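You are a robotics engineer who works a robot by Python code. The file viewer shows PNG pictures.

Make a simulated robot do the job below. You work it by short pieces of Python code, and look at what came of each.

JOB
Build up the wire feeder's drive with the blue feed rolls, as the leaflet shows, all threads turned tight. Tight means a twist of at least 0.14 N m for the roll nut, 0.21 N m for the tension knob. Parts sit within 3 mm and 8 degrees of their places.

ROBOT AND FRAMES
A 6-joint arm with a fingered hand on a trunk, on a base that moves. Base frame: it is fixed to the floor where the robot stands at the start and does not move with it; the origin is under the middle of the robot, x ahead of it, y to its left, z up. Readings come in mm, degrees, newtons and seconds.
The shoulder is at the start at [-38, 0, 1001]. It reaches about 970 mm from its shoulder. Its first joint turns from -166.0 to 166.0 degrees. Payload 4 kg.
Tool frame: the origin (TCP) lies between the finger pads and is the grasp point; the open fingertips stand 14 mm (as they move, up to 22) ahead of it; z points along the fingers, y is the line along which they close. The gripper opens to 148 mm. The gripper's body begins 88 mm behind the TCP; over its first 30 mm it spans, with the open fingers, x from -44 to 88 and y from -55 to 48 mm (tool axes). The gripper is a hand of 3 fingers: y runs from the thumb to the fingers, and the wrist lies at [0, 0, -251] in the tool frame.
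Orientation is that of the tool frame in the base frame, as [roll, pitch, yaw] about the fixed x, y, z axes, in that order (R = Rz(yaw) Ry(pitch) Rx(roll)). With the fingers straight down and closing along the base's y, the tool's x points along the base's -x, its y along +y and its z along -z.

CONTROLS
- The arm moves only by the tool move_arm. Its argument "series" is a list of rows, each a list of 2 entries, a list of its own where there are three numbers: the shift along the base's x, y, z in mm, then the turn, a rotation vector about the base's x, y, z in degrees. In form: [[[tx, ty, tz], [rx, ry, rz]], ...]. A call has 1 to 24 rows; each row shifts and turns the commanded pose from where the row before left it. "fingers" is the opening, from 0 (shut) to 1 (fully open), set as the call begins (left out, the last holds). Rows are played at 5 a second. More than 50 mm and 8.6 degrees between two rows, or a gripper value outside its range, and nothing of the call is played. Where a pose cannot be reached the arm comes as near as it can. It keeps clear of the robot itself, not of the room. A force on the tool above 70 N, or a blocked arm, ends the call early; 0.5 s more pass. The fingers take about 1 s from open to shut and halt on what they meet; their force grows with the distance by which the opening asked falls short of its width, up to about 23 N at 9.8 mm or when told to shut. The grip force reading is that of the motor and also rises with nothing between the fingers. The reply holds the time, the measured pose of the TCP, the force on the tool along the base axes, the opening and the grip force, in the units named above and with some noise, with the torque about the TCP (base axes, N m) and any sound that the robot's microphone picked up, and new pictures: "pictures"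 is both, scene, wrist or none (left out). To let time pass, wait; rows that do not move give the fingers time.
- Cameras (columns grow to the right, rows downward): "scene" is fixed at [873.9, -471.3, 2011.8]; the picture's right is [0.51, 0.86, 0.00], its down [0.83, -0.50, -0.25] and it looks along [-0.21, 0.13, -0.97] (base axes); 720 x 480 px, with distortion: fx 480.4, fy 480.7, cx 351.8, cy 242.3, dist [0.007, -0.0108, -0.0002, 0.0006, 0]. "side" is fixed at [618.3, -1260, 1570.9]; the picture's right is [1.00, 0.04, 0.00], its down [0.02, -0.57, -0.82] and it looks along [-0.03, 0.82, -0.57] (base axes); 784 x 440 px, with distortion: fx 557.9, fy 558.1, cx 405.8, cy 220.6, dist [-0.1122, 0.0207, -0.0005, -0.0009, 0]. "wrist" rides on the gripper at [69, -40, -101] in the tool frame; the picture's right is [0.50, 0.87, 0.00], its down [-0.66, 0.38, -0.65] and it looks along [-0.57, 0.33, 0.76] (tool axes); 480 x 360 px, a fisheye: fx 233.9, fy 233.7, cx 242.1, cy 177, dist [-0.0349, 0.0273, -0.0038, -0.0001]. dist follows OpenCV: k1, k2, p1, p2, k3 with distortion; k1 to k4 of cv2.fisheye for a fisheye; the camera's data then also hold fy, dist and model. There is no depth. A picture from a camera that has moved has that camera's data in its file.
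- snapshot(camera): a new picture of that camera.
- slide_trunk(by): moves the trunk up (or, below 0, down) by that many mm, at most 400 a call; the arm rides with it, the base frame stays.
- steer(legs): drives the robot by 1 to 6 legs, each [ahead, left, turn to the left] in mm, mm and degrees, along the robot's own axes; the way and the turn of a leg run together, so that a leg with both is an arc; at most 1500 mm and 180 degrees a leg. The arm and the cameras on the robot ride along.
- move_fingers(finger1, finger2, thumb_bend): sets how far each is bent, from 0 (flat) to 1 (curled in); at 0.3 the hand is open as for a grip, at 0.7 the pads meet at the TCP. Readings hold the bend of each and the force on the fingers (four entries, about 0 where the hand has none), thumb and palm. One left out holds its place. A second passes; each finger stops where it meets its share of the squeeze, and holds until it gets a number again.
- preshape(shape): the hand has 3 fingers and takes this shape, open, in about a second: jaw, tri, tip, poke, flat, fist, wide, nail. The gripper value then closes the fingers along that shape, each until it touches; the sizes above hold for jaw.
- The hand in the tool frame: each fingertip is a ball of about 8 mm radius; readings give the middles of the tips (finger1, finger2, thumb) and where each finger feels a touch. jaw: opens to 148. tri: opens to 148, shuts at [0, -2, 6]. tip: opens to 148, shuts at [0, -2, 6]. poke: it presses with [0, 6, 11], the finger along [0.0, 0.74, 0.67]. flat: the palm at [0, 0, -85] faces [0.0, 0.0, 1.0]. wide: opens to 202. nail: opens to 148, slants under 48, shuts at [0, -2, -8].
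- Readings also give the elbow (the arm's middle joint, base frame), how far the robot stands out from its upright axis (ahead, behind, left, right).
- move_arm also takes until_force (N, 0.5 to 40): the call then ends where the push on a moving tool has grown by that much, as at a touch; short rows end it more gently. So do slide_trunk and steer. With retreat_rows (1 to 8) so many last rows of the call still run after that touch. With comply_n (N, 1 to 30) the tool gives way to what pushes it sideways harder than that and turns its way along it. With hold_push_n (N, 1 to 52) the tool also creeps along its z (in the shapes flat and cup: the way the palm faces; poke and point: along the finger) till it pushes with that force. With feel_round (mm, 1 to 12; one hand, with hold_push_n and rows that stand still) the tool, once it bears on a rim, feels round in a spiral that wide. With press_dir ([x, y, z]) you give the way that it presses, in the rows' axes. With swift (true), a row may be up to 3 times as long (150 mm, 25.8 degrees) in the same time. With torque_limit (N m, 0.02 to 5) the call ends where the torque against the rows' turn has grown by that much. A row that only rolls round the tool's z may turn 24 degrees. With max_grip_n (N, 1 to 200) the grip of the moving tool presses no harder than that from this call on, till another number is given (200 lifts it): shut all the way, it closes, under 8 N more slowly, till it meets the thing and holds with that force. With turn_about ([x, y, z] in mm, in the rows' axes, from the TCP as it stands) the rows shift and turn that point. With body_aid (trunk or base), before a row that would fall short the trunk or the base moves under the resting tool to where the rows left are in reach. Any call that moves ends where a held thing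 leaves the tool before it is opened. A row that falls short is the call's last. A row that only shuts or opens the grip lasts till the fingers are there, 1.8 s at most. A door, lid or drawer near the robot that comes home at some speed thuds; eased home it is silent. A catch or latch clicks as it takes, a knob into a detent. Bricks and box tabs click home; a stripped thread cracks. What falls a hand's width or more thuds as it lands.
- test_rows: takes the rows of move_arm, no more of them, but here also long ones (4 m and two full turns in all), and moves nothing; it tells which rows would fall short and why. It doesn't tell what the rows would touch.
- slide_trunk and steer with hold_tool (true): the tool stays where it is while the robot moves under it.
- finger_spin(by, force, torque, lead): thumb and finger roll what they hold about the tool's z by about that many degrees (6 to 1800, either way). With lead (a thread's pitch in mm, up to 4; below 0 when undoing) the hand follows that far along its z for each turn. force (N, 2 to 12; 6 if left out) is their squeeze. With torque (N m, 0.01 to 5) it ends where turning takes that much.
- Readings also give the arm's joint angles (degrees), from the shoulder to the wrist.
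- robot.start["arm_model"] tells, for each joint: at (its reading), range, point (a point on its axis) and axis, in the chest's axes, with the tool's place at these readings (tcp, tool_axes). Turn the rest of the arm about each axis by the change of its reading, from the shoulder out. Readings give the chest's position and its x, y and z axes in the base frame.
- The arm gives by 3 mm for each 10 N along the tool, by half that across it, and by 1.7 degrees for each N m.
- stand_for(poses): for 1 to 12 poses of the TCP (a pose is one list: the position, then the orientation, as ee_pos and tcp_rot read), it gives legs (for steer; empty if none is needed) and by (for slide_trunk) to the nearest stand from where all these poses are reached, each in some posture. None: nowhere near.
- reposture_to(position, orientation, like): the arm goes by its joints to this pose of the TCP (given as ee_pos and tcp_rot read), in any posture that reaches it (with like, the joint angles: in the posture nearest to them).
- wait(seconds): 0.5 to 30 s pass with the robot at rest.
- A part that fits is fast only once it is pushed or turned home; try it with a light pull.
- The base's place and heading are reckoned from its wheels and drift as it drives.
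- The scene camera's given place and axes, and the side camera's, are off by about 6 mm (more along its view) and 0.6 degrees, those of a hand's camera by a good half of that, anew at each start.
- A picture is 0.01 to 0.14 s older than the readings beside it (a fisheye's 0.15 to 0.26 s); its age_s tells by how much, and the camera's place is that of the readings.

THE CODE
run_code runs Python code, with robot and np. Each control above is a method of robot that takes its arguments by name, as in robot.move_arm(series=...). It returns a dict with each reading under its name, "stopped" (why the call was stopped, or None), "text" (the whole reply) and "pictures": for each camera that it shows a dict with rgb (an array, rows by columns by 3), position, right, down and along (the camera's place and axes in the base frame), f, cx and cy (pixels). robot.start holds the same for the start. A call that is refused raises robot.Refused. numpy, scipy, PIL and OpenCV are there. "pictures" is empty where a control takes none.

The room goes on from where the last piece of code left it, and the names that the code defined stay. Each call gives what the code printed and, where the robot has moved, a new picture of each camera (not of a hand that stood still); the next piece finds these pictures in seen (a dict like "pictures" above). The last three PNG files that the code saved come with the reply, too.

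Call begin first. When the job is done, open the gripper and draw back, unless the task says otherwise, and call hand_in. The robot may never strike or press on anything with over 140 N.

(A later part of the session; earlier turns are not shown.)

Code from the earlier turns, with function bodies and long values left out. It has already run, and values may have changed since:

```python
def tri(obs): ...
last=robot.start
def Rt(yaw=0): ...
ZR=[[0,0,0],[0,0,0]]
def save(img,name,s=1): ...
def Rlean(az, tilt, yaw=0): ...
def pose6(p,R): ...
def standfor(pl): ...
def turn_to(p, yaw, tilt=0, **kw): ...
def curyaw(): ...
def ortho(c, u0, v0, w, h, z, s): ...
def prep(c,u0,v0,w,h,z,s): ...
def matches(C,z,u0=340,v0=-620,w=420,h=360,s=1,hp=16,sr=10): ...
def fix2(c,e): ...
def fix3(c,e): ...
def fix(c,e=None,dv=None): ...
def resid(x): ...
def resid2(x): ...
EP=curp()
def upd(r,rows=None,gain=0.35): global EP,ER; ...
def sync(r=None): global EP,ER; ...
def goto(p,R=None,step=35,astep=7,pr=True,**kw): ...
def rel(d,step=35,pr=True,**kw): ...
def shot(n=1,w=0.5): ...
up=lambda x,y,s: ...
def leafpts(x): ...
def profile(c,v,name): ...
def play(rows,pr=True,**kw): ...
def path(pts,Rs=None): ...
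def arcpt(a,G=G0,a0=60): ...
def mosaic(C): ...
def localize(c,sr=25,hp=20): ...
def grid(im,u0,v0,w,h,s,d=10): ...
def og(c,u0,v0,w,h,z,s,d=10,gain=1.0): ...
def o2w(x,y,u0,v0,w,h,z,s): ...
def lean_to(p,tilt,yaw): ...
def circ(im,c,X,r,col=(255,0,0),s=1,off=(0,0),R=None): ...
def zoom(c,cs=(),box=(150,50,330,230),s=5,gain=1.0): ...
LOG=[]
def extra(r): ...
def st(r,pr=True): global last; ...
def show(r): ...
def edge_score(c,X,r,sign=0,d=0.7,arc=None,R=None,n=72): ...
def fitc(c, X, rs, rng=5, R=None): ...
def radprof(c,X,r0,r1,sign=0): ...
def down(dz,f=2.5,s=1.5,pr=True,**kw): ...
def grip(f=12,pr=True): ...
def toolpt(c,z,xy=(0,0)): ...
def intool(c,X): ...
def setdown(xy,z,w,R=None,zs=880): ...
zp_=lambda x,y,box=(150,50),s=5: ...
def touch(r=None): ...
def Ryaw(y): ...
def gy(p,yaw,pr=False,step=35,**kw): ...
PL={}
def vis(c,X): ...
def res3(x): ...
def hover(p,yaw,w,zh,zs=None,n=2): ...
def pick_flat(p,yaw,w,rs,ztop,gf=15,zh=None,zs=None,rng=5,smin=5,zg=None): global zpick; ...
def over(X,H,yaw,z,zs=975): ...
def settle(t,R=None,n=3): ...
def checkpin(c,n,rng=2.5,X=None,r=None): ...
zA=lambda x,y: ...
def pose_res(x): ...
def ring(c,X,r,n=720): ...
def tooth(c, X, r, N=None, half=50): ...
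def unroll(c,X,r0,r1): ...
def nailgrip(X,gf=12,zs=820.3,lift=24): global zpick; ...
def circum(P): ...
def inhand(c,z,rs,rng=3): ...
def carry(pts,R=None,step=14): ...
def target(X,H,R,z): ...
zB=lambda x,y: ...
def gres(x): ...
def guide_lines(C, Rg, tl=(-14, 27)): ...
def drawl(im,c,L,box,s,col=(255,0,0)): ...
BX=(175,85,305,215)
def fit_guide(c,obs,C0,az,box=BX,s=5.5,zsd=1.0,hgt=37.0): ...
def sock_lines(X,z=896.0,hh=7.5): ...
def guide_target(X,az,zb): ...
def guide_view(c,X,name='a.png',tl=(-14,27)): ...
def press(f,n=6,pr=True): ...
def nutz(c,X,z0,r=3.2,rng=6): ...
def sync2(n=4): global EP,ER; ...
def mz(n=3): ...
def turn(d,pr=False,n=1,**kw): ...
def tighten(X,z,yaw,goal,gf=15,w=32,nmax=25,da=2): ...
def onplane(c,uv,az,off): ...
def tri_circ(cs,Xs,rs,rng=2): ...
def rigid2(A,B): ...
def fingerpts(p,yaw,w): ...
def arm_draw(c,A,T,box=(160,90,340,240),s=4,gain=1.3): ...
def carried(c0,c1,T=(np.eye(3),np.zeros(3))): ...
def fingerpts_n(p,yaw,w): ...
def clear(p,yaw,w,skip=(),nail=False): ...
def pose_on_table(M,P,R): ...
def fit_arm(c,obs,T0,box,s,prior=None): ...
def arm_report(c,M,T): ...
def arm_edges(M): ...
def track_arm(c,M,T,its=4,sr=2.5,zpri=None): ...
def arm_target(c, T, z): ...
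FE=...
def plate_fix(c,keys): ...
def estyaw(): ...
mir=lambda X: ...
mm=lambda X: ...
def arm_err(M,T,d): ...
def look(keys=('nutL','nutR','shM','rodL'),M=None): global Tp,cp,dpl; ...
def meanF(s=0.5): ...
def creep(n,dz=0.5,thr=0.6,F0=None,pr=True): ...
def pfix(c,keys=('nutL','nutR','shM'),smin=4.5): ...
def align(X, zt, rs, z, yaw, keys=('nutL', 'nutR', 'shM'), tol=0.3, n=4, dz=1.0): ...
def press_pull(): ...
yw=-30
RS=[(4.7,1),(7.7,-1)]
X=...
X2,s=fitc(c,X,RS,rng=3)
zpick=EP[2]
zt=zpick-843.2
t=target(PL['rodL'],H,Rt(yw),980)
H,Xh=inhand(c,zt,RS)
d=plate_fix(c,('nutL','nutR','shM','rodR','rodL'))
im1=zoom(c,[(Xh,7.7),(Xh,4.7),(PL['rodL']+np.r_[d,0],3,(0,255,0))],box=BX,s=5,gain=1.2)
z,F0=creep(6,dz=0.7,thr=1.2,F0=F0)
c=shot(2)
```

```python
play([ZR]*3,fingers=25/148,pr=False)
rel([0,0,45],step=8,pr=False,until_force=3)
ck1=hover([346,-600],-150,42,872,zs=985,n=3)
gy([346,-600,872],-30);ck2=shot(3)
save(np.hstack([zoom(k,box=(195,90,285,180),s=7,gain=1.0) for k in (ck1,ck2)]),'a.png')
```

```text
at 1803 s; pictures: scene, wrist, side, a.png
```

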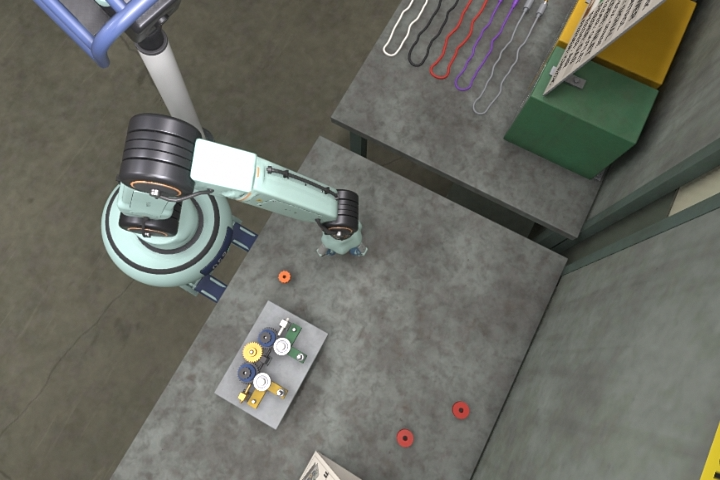

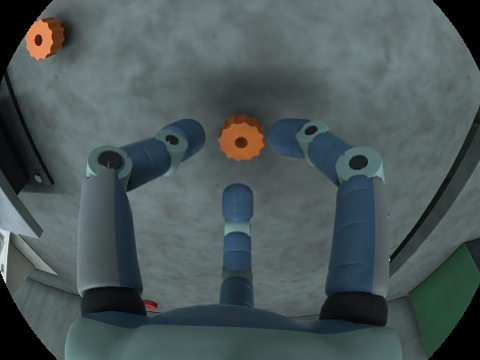

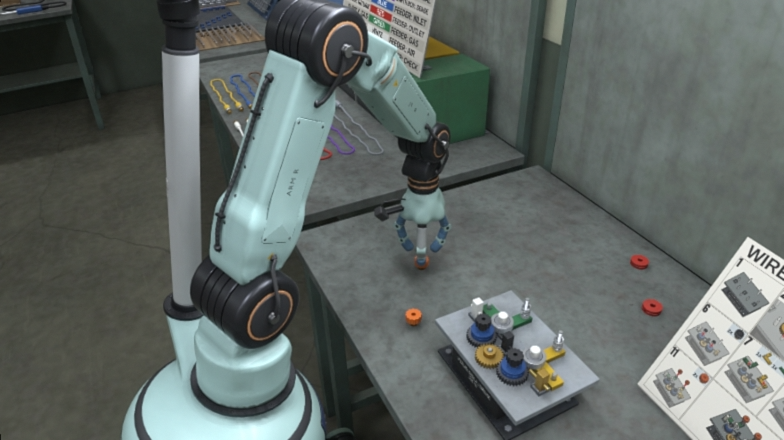

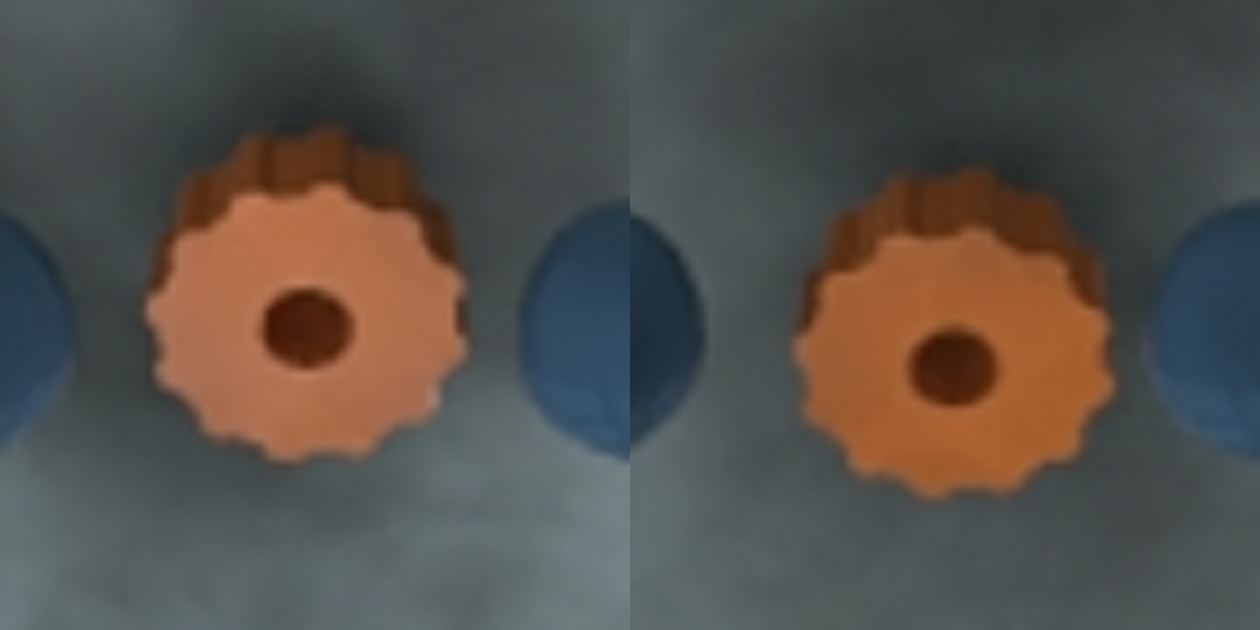

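```python
Xk,e=tri([(ck1,zp_(307,328,(195,90),7)),(ck2,zp_(953-630,367,(195,90),7))]);print(Xk,e,radprof(ck1,Xk,2,6,1),radprof(ck1,Xk,10,17,-1))
zk=Xk[2];RK=[(4.1,1)]
yw=-30
goto([Xk[0],Xk[1]-0.5,860],Rt(yw),step=6,pr=False,fingers=40/148)
goto([Xk[0],Xk[1]-0.5,zk-1],step=4,until_force=3)
zpick=EP[2]
grip(10);print(touch())
rel([0,0,28],step=7,pr=False)
zt=zpick-zk
c=shot(3);H,Xh=inhand(c,zt,RK);print(touch(),last['finger forces'])
im1=zoom(c,[(Xh,4.1),(Xh,14.3)],box=BX,s=5,gain=1.2)
t=target(PL['rodR'],H,Rt(yw),988)
ok=carry([[EP[0],EP[1],995],[t[0],t[1],995],t],Rt(yw),step=18)
c=shot(3);H,Xh=inhand(c,zt,RK);print(touch(),last['finger forces'])
d=plate_fix(c,('nutL','nutR','shM','rodR','rodL'))
im2=zoom(c,[(Xh,4.1),(Xh,14.3),(PL['rodR']+np.r_[d,0],3,(0,255,0))],box=BX,s=5,gain=1.2)
save(np.hstack([im1,im2]),'a.png')
```

```text
[ 347.91 -598.24  844.38] [0.0, 0.0] [(np.float64(4.2), np.float32(9.3))] [(np.float64(14.2), np.float32(6.5))]
t1805 P [ 348.1 -598.   843. ] E [ 348.  -598.5  843.2] F [-0.6 -0.1 -0.2] M [ 0.03  0.01 -0.02] w 38.9 ff [0.0, 0.0, 0.0, 0.0, 0.0, 0.1] 
grip w 26.0 g 9.9 ff [8.6, 8.5, 0.0, 0.1, 7.7, 0.0] tips [[18.8, 9.0, 5.4], [-18.2, 9.5, 5.5], [1.0, -18.4, 4.4]] F [-0.3 -0.  -0.2]
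['touch: [[14.6, 8.3, 5.4], [-12.2, 7.8, 4.7], [-0.5, -14.0, 5.7]]']
in hand [-0.06  0.58 -1.13] score 9.4 tips centre [1.87 2.56] 19.510708045990814
['touch: [[14.1, 7.3, 4.8], [-11.8, 8.2, 4.9], [0.4, -15.5, 4.9]]'] [7.5, 7.3, 0.0, 0.1, 5.5, 0.0]
in hand [-0.01  0.93 -1.14] score 9.5 tips centre [0.31 2.99] 19.58812699757068
['touch: [[14.2, 7.0, 5.1], [-11.9, 8.4, 6.1], [-0.2, -13.9, 5.0]]'] [8.1, 9.3, 0.0, 0.0, 6.5, 0.0]
nutL [0.72 0.55] 10.7
nutR [1.05 0.55] 2.62
shM [ 2.59 -1.6 ] 4.12
rodR [-1.52 -0.42] 4.37
rodL [0.38 0.17] 7.84
at 1816 s; pictures: scene, wrist, side, a.png
```

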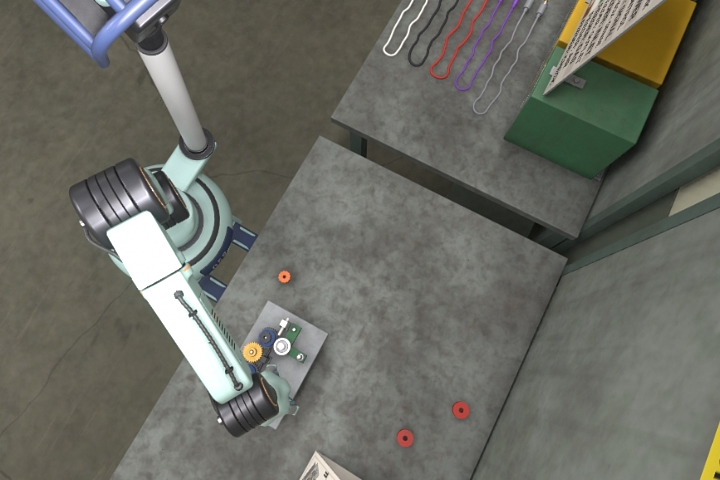

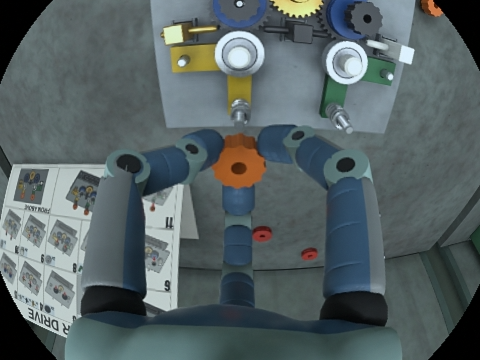

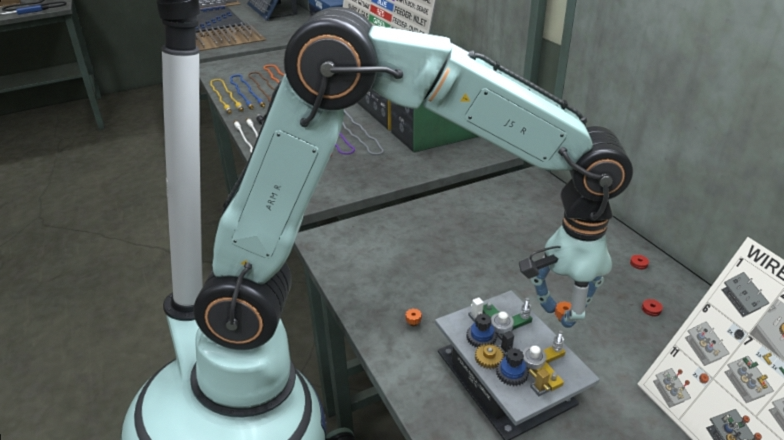

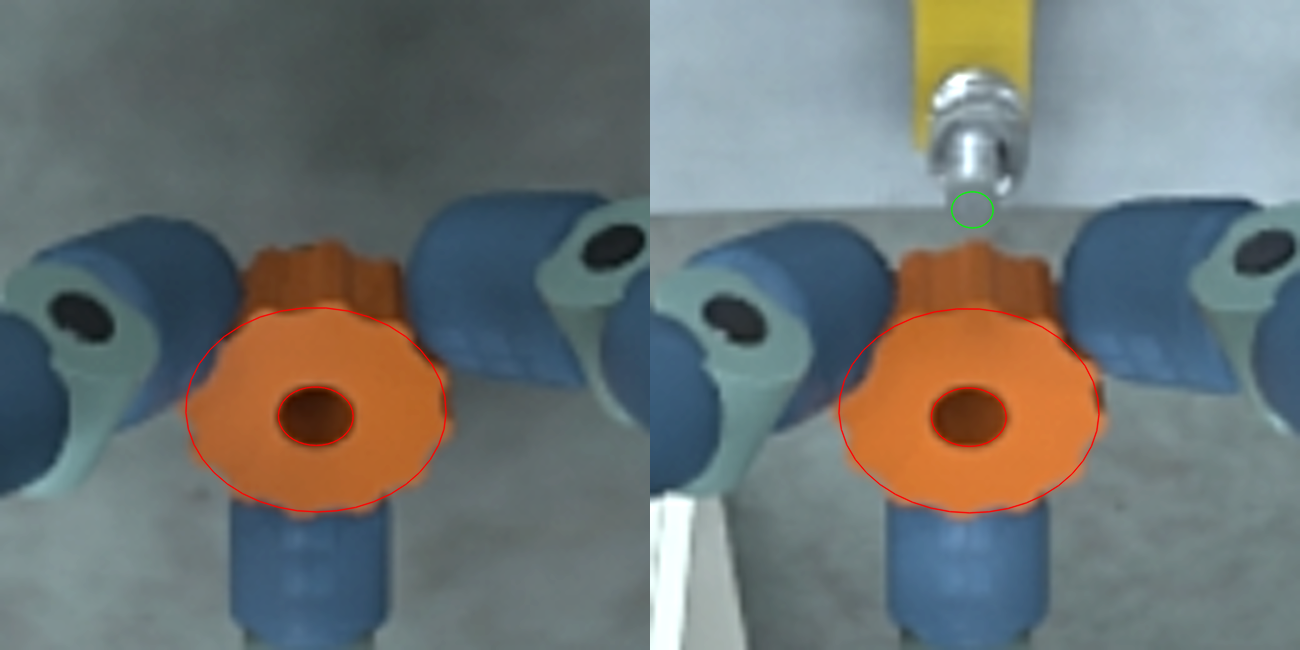

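```python
c,e=align(PL['rodR'],zt,RK,965.5,yw,keys=('nutL','rodL'),tol=0.35,n=4)
goto([EP[0],EP[1],964.5],pr=False)
n0=len(LOG)
z,F0=creep(22,dz=0.7,thr=1.3);print(EP,touch(),[l for t_ in LOG[n0:] for l in t_.split('\n') if 'heard' in l])
c=shot(3);H,Xh=inhand(c,zt,RK)
save(zoom(c,[(Xh,4.1),(PL['rodR'],3,(0,255,0))],box=BX,s=6,gain=1.2),'a.png')
```

```text
0 z 967.7 d [0.21 0.53] 2 hand [ 0.1   0.77 -1.13] 9.3 err [-0.09  0.45]
1 z 966.7 d [0.4 1.1] 2 hand [-0.03  0.4  -1.13] 9.3 err [-0.05  0.87]
2 z 965.6 d [0.76 0.84] 2 hand [-0.03  0.4  -1.13] 9.5 err [ 0.39 -0.08]
3 z 965.6 d [0.93 0.67] 2 hand [-0.03  0.4  -1.13] 9.4 err [ 0.31 -0.13]
contact after 14.7 [[0.1, 0.5, -0.2], [-0.2, -0.1, -0.7], [-0.1, -0.1, -0.2], [0.0, 0.4, -0.1], [-0.1, -0.1, -0.1], [0.1, -0.4, -0.1], [-0.4, -0.4, 0.7], [-0.2, -0.1, -0.1], [-0.3, -0.6, -0.0], [-0.1, -0.1, -0.2], [-0.3, 0.3, -0.1], [-0.4, -0.1, -0.2], [-0.1, 0.2, 0.0], [-0.2, -0.1, 0.1], [-0.1, 0.2, -0.1], [-0.5, -0.0, -0.3], [-0.3, 0.2, 0.4], [-0.6, -0.3, -0.1], [-0.6, -0.5, -1.2], [-1.2, -0.8, -1.2], [-0.3, -0.1, 1.6]] [-0.51 -0.26  2.05]
[ 396.7  -966.07  950.24] ['touch: [[14.2, 7.2, 5.2], [-11.5, 8.1, 4.9], [-0.2, -14.8, 4.9]]'] []
in hand [-0.25  0.23 -1.13] score 8.7 tips centre [0.34 2.78] 19.37885050403896
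at 1843 s; pictures: scene, wrist, side, a.png
```

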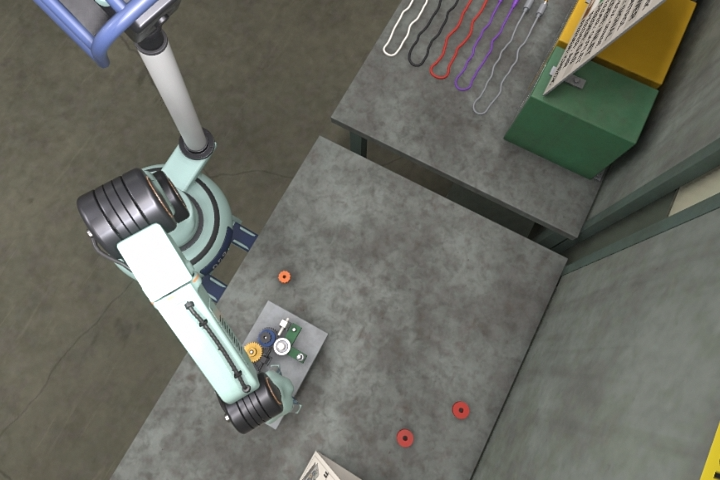

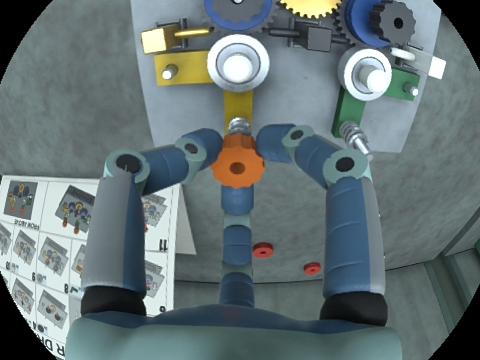

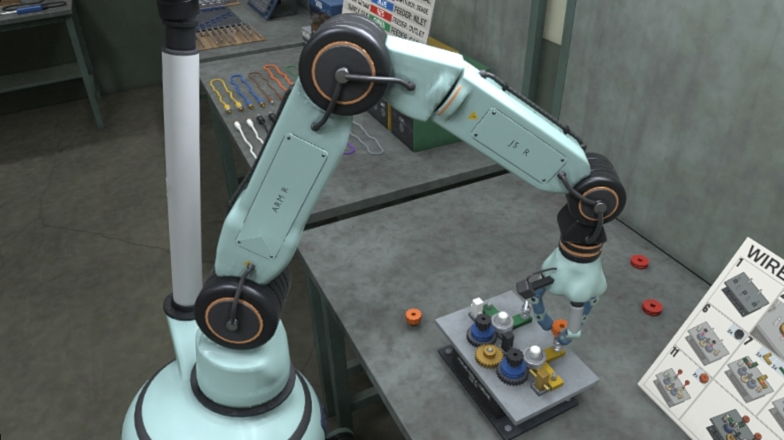

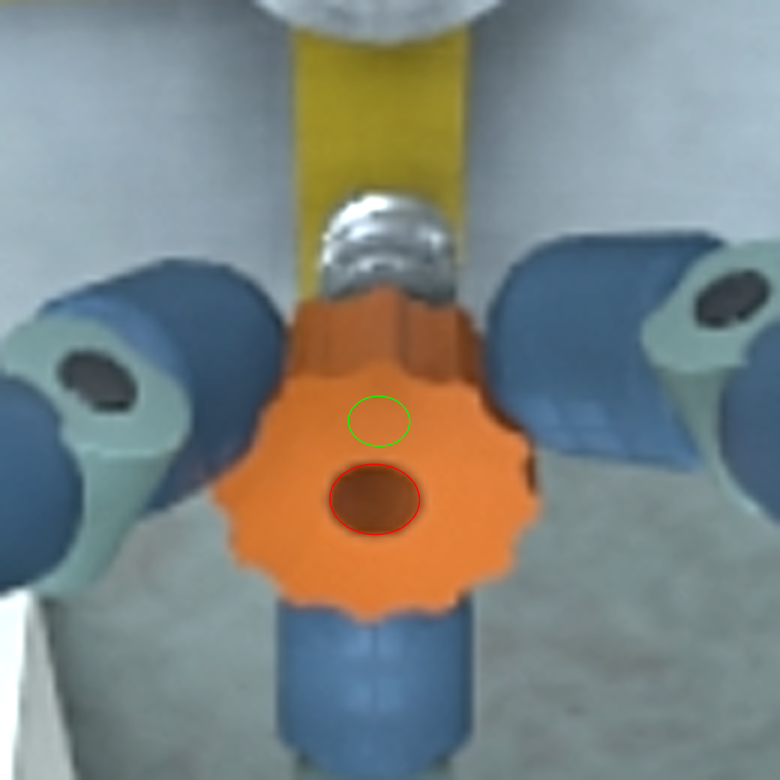

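```python
rel([-0.1,-0.1,0.5],pr=False)
print(nutz(c,PL['rodR'],951,r=4.1))
def spin(X,z0,torque,by=1800,lead=1.25):
    r=robot.finger_spin(by=by,force=6,torque=torque,lead=lead);st(r,False);print(extra(r),r['joint angles'])
    sync2(2);print(EP,estyaw())
    c=shot(3);print('top',nutz(c,X,z0,r=4.1));return c,r
c,r=spin(PL['rodR'],947,0.15)
save(zoom(c,box=BX,s=6,gain=1.2),'a.png')
```

```text
(np.float64(952.2), np.float32(8.8), array([ 396.46, -965.98,  952.2 ]), np.float32(8.79))
  >> ['fingers rolled: 960.0', 'strokes: 10']
['fingers rolled: 960.0', 'strokes: 10'] [28.9, 11.7, 0.0, 103.1, 5.7, 55.9, 149.0]
[ 396.01 -965.02  945.7 ] -270.0
top (np.float64(949.9), np.float32(10.0), array([ 396.79, -965.65,  949.9 ]), np.float32(10.46))
at 1913 s; pictures: scene, wrist, side, a.png
```

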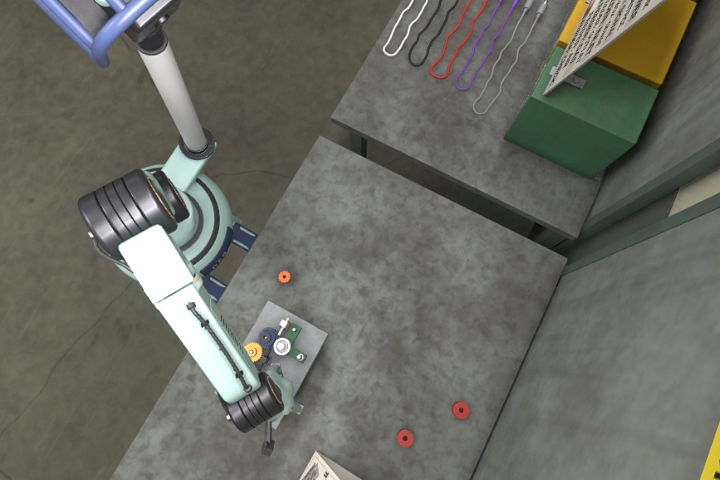

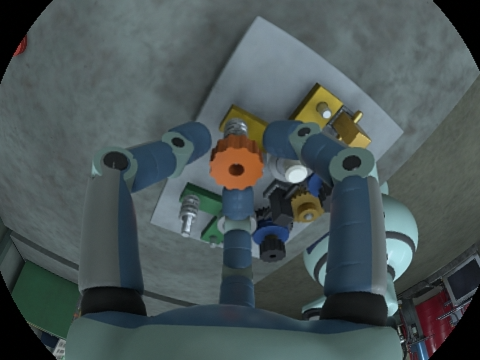

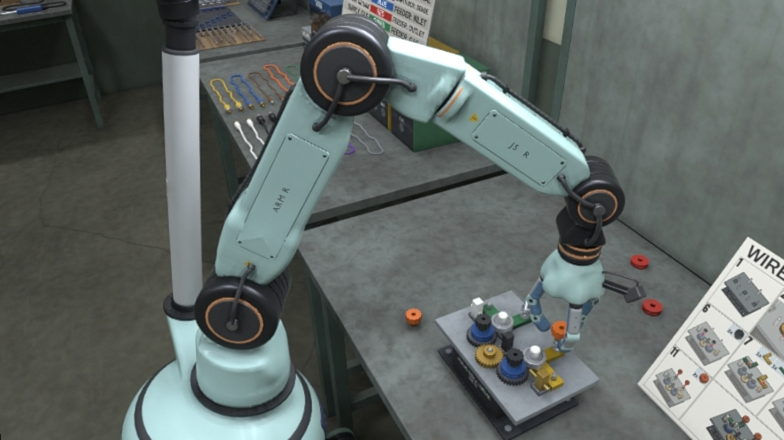

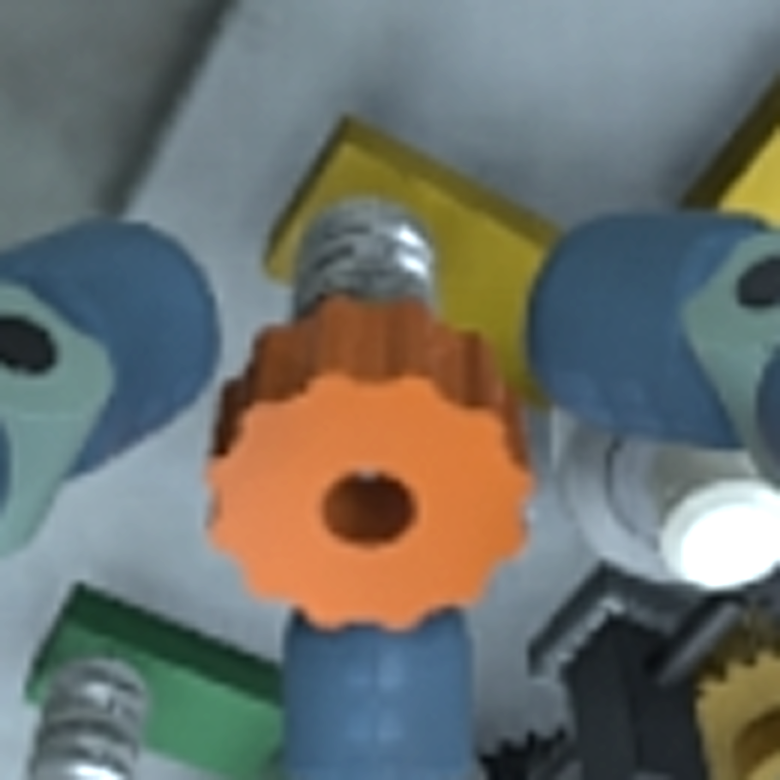

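```python
def rewind(X,z,w=40,w2=33,yaw=-20):
    play([ZR]*2,fingers=w/148,pr=False)
    o=Rt(yaw)@np.array([0,0.6,0])
    gy([X[0]-o[0],X[1]-o[1],z],yaw)
    play([ZR]*2,fingers=w2/148,pr=False)
rewind(PL['rodR'],948.3)
c,r=spin(PL['rodR'],947,0.15,lead=1.1)
save(zoom(c,box=BX,s=6,gain=1.2),'a.png')
```

```text
['fingers rolled: 497.0', 'strokes: 5', 'stopped: the twist at the wrist rose to the torque asked for'] [29.2, 11.9, 0.0, 102.8, 6.3, 56.1, -24.3]
[ 397.81 -966.89  946.2 ] -97.39999999999999
top (np.float64(948.4), np.float32(10.0), array([ 396.84, -965.65,  948.4 ]), np.float32(10.4))
at 1960 s; pictures: scene, wrist, side, a.png
```

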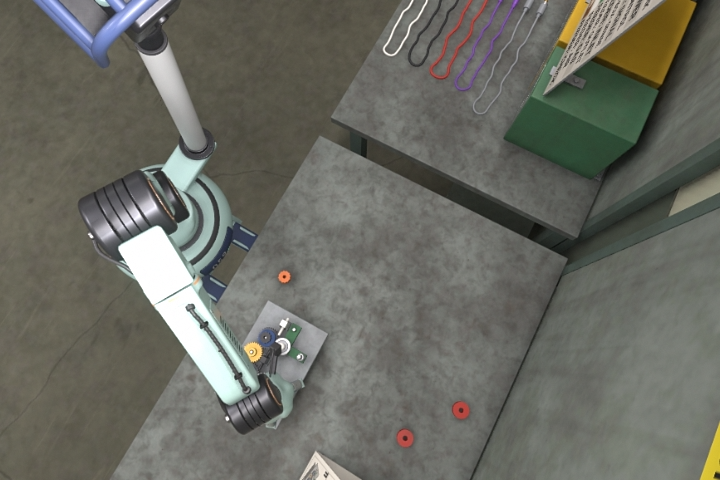

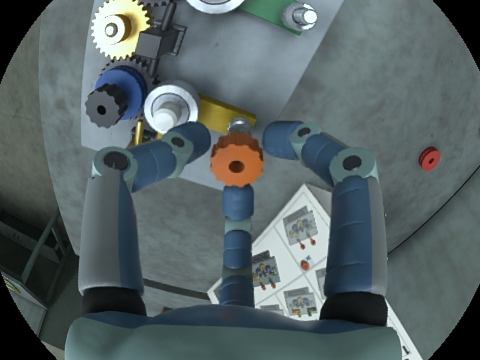

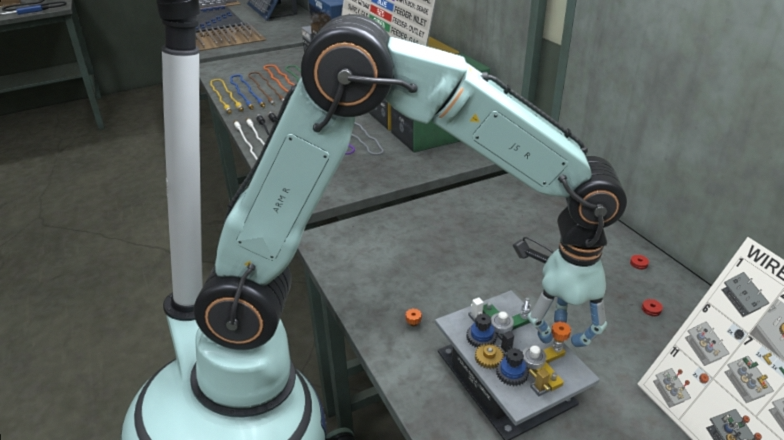

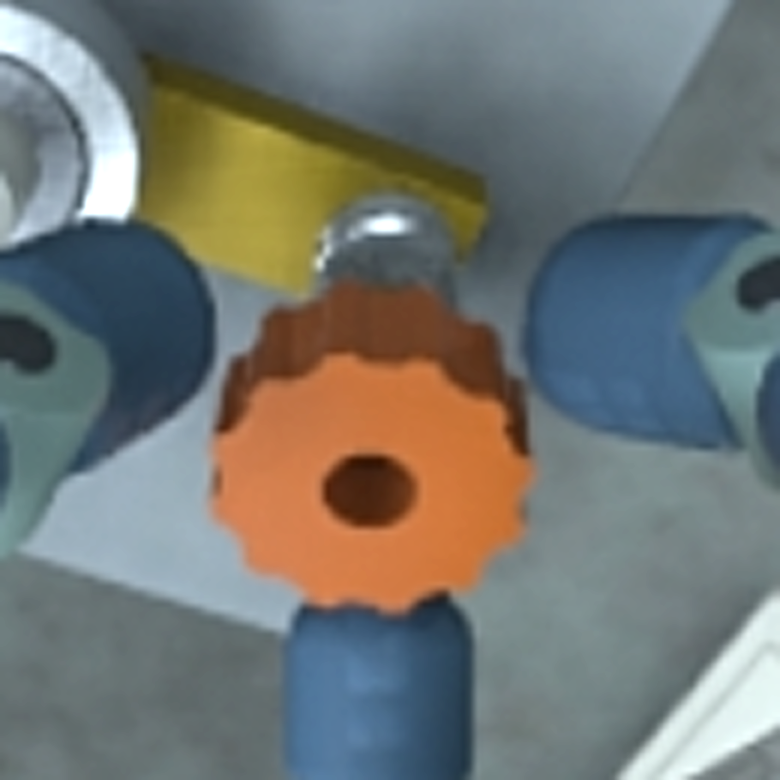

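```python
M0=tighten(PL['rodR'],946.8,-97,0.27,gf=21,w=38,nmax=14,da=1.5)
```

```text
zero [-0.02  0.    0.01] [ 0.03  0.01 -0.1 ]
grip w 25.3 g 21.0 ff [17.6, 17.5, 0.0, 0.0, 18.7, 0.1] tips [[16.8, 10.5, 5.1], [-18.1, 10.8, 5.4], [-0.7, -17.9, 5.0]] F [-1.6 -0.3 -0.1]
[-0.01  0.01  0.01] [-1.33 -0.3  -0.26] ['touch: [[13.3, 8.4, 4.6], [-12.7, 7.8, 4.5], [0.3, -13.7, 5.1]]']
1.5 [ 0.02 -0.01  0.09] [-0.9 -0.1  0.1] [18.4, 18.5, 0.1, 0.0, 19.0] []
3.0 [0.05 0.01 0.15] [-0.6 -0.2 -0.1] [18.7, 18.7, 0.0, 0.0, 19.1] []
4.5 [ 0.05 -0.01  0.18] [-0.5  0.2  0.3] [18.9, 18.7, 0.1, 0.0, 19.1] []
6.0 [ 0.04 -0.01  0.19] [-0.5  0.   0.1] [18.5, 18.9, 0.0, 0.0, 19.2] []
7.5 [ 0.02 -0.01  0.19] [-0.4  0.4 -0.1] [18.6, 19.0, 0.1, 0.0, 19.2] []
9.0 [0.03 0.   0.2 ] [-0.5  0.7  0.1] [19.0, 19.1, 0.0, 0.0, 19.1] []
10.5 [ 0.01 -0.01  0.18] [-0.5  0.1  0. ] [19.0, 19.2, 0.0, 0.0, 19.2] []
12.0 [ 0.02 -0.    0.22] [-0.2  0.4  0.1] [18.4, 19.4, 0.0, 0.0, 19.2] []
13.5 [ 0.04 -0.01  0.21] [-0.5  0.3 -0. ] [18.6, 19.6, 0.0, 0.0, 19.3] []
15.0 [ 0.   -0.01  0.21] [-0.6  0.2 -0. ] [18.8, 19.4, 0.1, 0.0, 19.2] []
16.5 [0.02 0.   0.24] [-0.8 -0.3  0.1] [19.4, 19.1, 0.1, 0.0, 19.3] []
18.0 [0.03 0.01 0.23] [-0.3 -0.   0.2] [19.5, 19.0, 0.0, 0.1, 19.6] []
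19.5 [ 0.03 -0.01  0.24] [-0.4  0.3 -0.3] [19.4, 19.0, 0.1, 0.0, 19.6] []
21.0 [ 0.01 -0.01  0.24] [-0.4  0.6  0.1] [19.3, 19.0, 0.0, 0.0, 19.4] []
hold [ 0.01 -0.    0.23]
at 1997 s; pictures: scene, wrist, side
```

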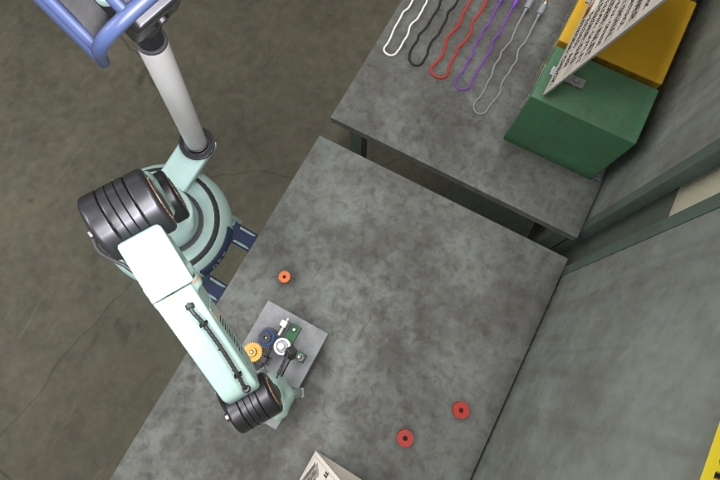

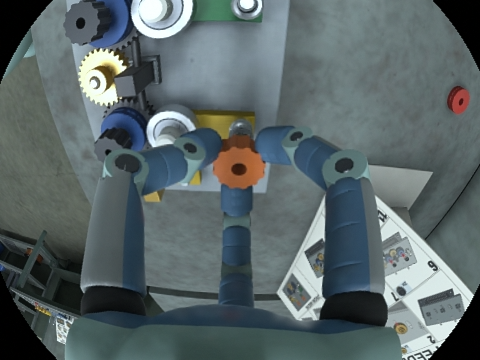

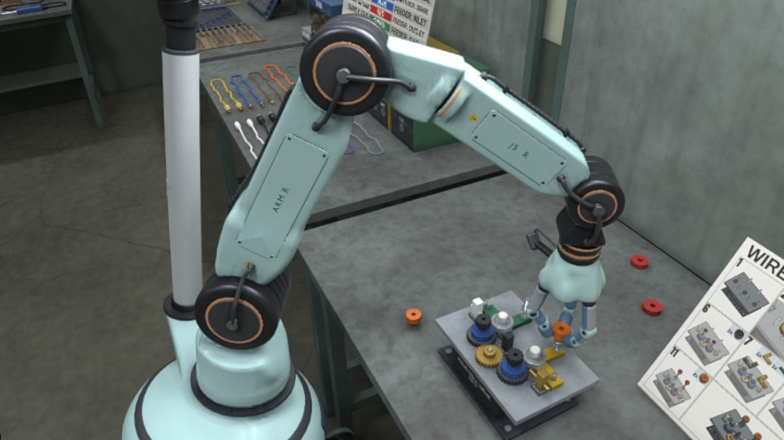

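```python
def more(M0,goal,da=3,nmax=10):
    for i in range(nmax):
        r=turn(-da);M,F=mz(4);print((M-M0).round(3),F.round(1),last['finger forces'][:5],extra(r))
        if r['stopped'] or M[2]-M0[2]>goal: break
    print('hold',(mz(6)[0]-M0).round(3))
more(M0,0.275)
turn(2.5)
play([ZR]*3,fingers=40/148,pr=False)
print('zero after',mz(5)[0],M0)
c=shot(3);print(nutz(c,PL['rodR'],948,r=4.1))
rel([0,0,32],step=8,pr=False)
gy([330,-800,995],-30)
c=hover([254,-738],-30,42,872,zs=995,n=3);print(last['joint angles'])
X,s=fitc(c,[254,-738,zk],RK,rng=8);print(X,s)
save(zoom(c,[(X,4.1),(X,14.3)],box=BX,s=5),'a.png')
```

```text
[ 0.02 -0.01  0.26] [-0.3  0.2  0.2] [18.7, 19.5, 0.0, 0.0, 19.7] []
[0.01 0.01 0.24] [-0.4  0.1 -0.1] [18.7, 18.9, 0.0, 0.1, 18.6] []
[0.04 0.02 0.27] [-0.5  0.  -0. ] [19.9, 19.2, 0.0, 0.0, 19.5] []
[0.04 0.01 0.27] [-0.3 -0.   0.2] [19.3, 19.7, 0.1, 0.0, 19.6] []
[ 0.05 -0.    0.29] [-0.5  0.2 -0. ] [18.8, 20.2, 0.0, 0.0, 19.3] []
hold [0.02 0.02 0.29]
zero after [0.01 0.01 0.01] [-0.02  0.    0.01]
(np.float64(947.1), np.float32(10.9), array([ 396.54, -965.74,  947.1 ]), np.float32(10.93))
[-2.6, -5.7, 0.0, 142.8, -0.5, 32.0, -55.9]
[ 256.73 -736.23  844.38] 9.73
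at 2027 s; pictures: scene, wrist, side, a.png
```

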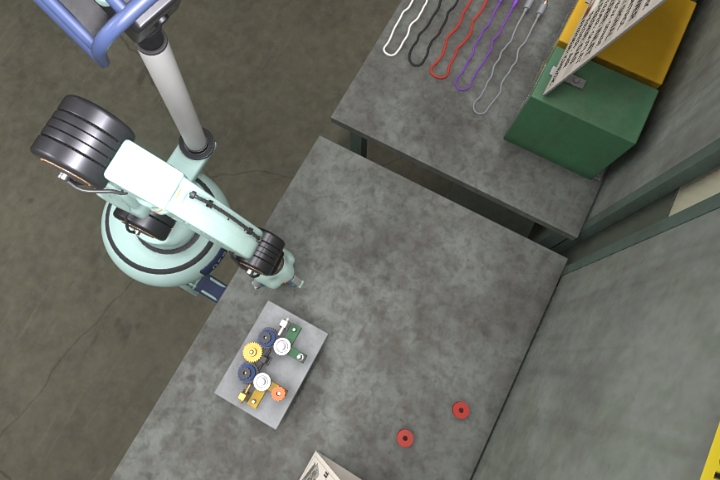

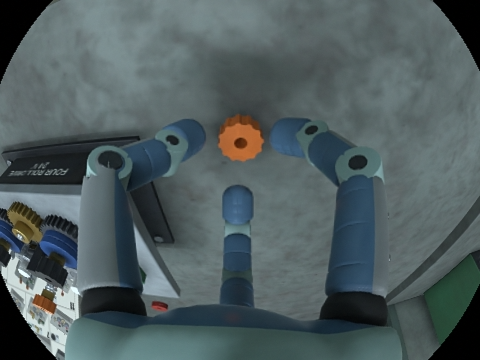

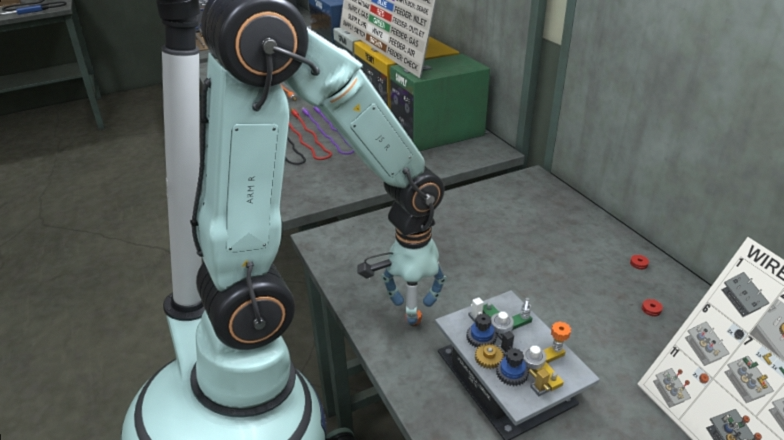

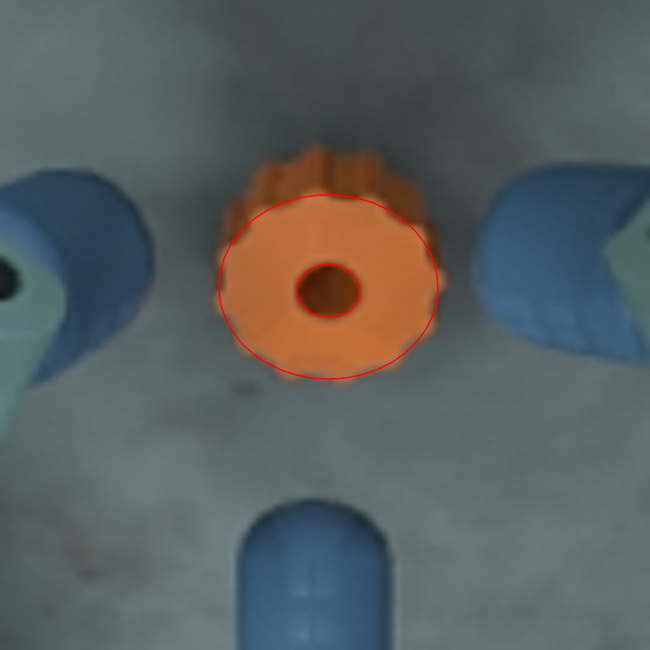

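```python
yw=-30
goto([X[0],X[1]-0.5,860],Rt(yw),step=6,pr=False,fingers=40/148)
goto([X[0],X[1]-0.5,zk-1],step=4,until_force=3)
zpick=EP[2]
grip(10);print(touch())
rel([0,0,28],step=7,pr=False)
zt=zpick-zk
c=shot(3);H,Xh=inhand(c,zt,RK);print(touch(),last['finger forces'])
im1=zoom(c,[(Xh,4.1),(Xh,14.3)],box=BX,s=5,gain=1.2)
t=target(PL['rodL'],H,Rt(yw),988)
ok=carry([[EP[0],EP[1],995],[t[0],t[1],995],t],Rt(yw),step=18)
c=shot(3);H,Xh=inhand(c,zt,RK);print(touch(),last['finger forces'])
FE['knobR']=(np.r_[PL['rodR'][:2],947.6],[(4.1,1)])
d=plate_fix(c,('nutR','knobR'))
im2=zoom(c,[(Xh,4.1),(Xh,14.3),(PL['rodL']+np.r_[d,0],3,(0,255,0))],box=BX,s=5,gain=1.2)
save(np.hstack([im1,im2]),'a.png')
if ok and np.linalg.norm(H[:2])<2.5:
    c,e=align(PL['rodL']+[-0.2,0,0],zt,RK,965.5,yw,keys=('nutR','knobR'),tol=0.35,n=4)
    goto([EP[0],EP[1],964.5],pr=False)
    z,F0=creep(23,dz=0.7,thr=1.3);print(EP,touch())
    c=shot(3);H,Xh=inhand(c,zt,RK)
    save(zoom(c,[(Xh,4.1),(PL['rodL'],3,(0,255,0))],box=BX,s=6,gain=1.2),'b.png')
```

```text
t2029 P [ 257.  -736.3  843. ] E [ 256.8 -736.6  843.2] F [0.9 0.7 0. ] M [-0.01  0.03 -0.03] w 38.8 ff [0.1, 0.0, 0.0, 0.1, 0.0, 0.0] 
grip w 24.1 g 6.8 ff [7.3, 6.1, 0.1, 0.1, 7.3, 0.0] tips [[16.7, 9.8, 5.2], [-18.8, 10.8, 5.0], [-0.8, -19.0, 6.3]] F [ 0.1 -0.1  0.1]
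['touch: [[11.1, 7.9, 6.0], [-14.5, 8.4, 4.8], [0.2, -13.7, 6.1]]']
in hand [-0.88  1.34 -1.14] score 8.8 tips centre [-1.31  1.03] 20.033987247742346
['touch: [[11.7, 6.9, 6.5], [-13.6, 8.2, 4.3], [-0.1, -12.8, 5.6]]'] [7.3, 6.3, 0.1, 0.1, 7.3, 0.0]
in hand [-1.22  1.43 -1.13] score 9.5 tips centre [-0.77  1.62] 20.62259834633286
['touch: [[12.1, 7.8, 6.2], [-13.8, 7.9, 6.4], [0.1, -12.0, 6.0]]'] [6.4, 5.8, 0.0, 0.0, 6.7, 0.0]
nutR [0.25 0.17] 11.43
knobR [0.   0.08] 10.41
0 z 967.6 d [0.38 0.  ] 1 hand [-0.89  1.06 -1.14] 9.4 err [0.5  0.32]
1 z 966.7 d [0.97 0.16] 1 hand [-0.68  0.92 -1.14] 9.2 err [0.84 0.3 ]
2 z 965.5 d [0.8  0.08] 1 hand [-0.87  0.94 -1.14] 9.2 err [-0.11 -0.2 ]
contact after 14.0 [[-0.3, -0.5, -0.2], [-0.0, -0.2, 0.0], [0.2, -0.4, 0.2], [-0.8, -0.4, 0.8], [-1.0, -0.2, 0.5], [-1.3, -0.9, 0.4], [-0.8, -1.0, 0.5], [-1.5, -0.7, 0.7], [-0.9, -0.6, 0.6], [-2.0, -0.9, 0.3], [-1.2, -0.6, 0.5], [-0.9, -0.8, 0.7], [-0.8, -0.7, 0.2], [-0.5, -0.7, 0.2], [-0.7, -0.8, 0.3], [-0.7, -0.4, -0.0], [-0.5, -1.1, 0.1], [-1.2, -1.6, 0.0], [-2.2, -1.8, 0.1], [-2.6, -2.0, 2.7]] [-2.55 -1.45  2.62]
[ 395.29 -879.12  950.27] ['touch: [[12.3, 7.5, 6.1], [-13.1, 7.4, 5.0], [-0.5, -14.4, 5.0]]']
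in hand [-0.9   0.8  -1.13] score 8.5 tips centre [-1.    0.96] 19.965756945251776
at 2064 s; pictures: scene, wrist, side, a.png, b.png
```

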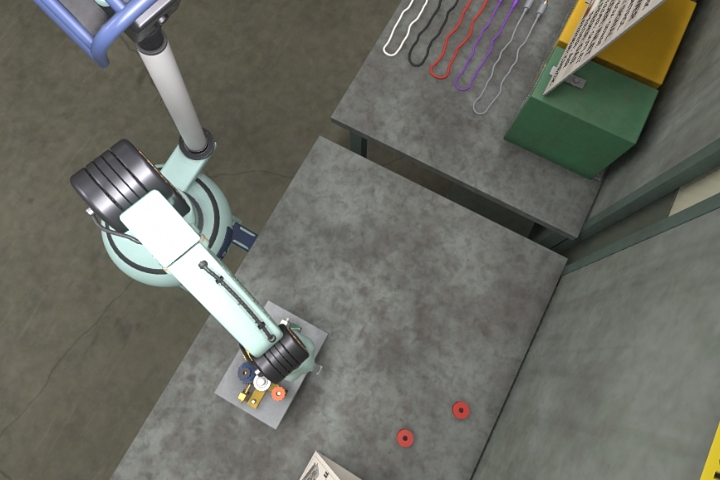

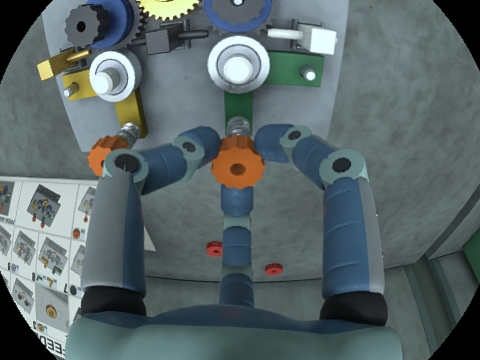

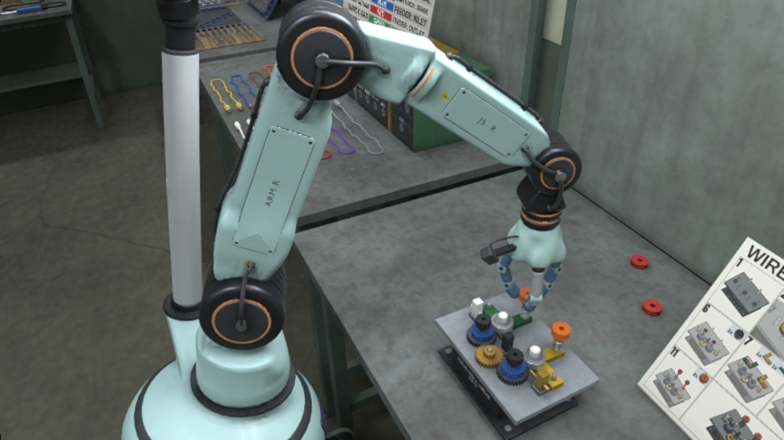

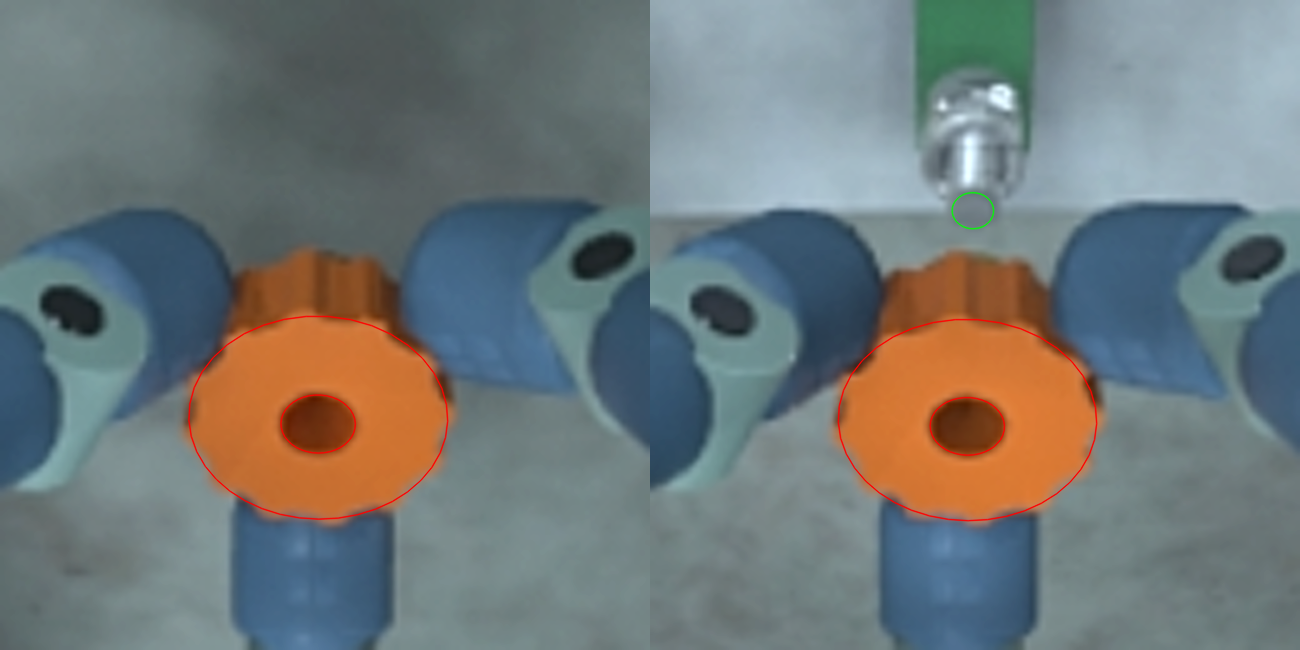

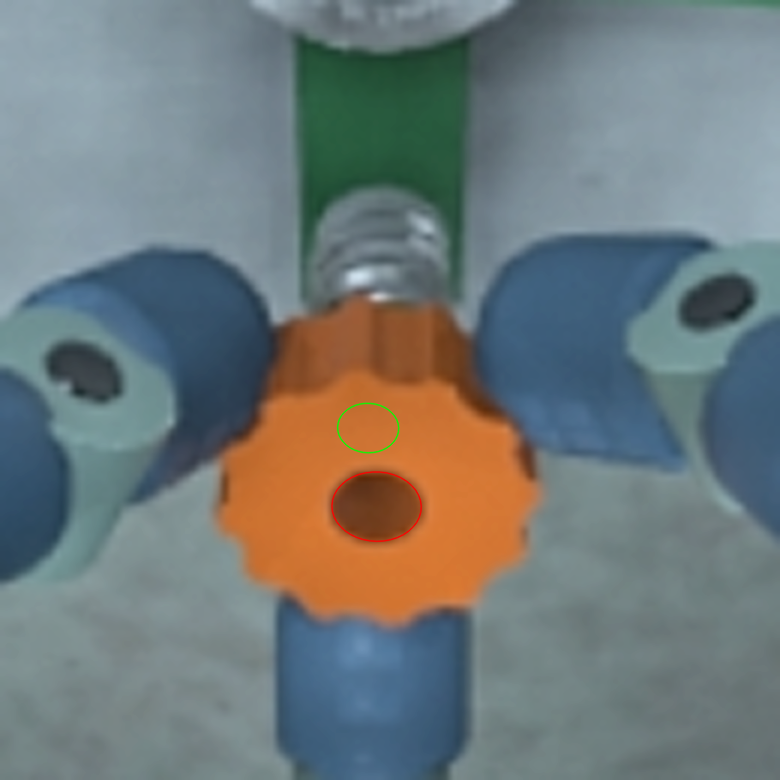

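```python
rel([-0.6,-0.4,0.6],pr=False);print(meanF()-F0)
c,r=spin(PL['rodL'],949,0.15,lead=1.1)
for i in range(2):
    if 'rose to the torque' in r['text'] or 'heard' in r['text']: break
    zt_=nutz(c,PL['rodL'],949,r=4.1)[0]
    rewind(PL['rodL'],zt_-1.5)
    c,r=spin(PL['rodL'],948,0.15,lead=1.1)
save(zoom(c,box=BX,s=6,gain=1.2),'a.png')
```

```text
[-1.55 -1.21  1.  ]
  >> ['fingers rolled: 1130.0', 'strokes: 7']
['fingers rolled: 1130.0', 'strokes: 7'] [19.0, 6.8, 0.0, 109.4, 5.2, 53.8, 149.6]
[ 396.18 -880.4   946.7 ] -260.59999999999997
top (np.float64(949.1), np.float32(10.2), array([ 396.07, -879.93,  949.1 ]), np.float32(10.19))
['fingers rolled: 392.0', 'strokes: 4', 'stopped: the twist at the wrist rose to the torque asked for'] [18.7, 7.2, 0.0, 109.3, 4.6, 53.7, 70.5]
[ 396.84 -879.28  944.2 ] -180.9
top (np.float64(947.6), np.float32(8.1), array([ 395.74, -879.13,  947.6 ]), np.float32(9.7))
at 2164 s; pictures: scene, wrist, side, a.png
```

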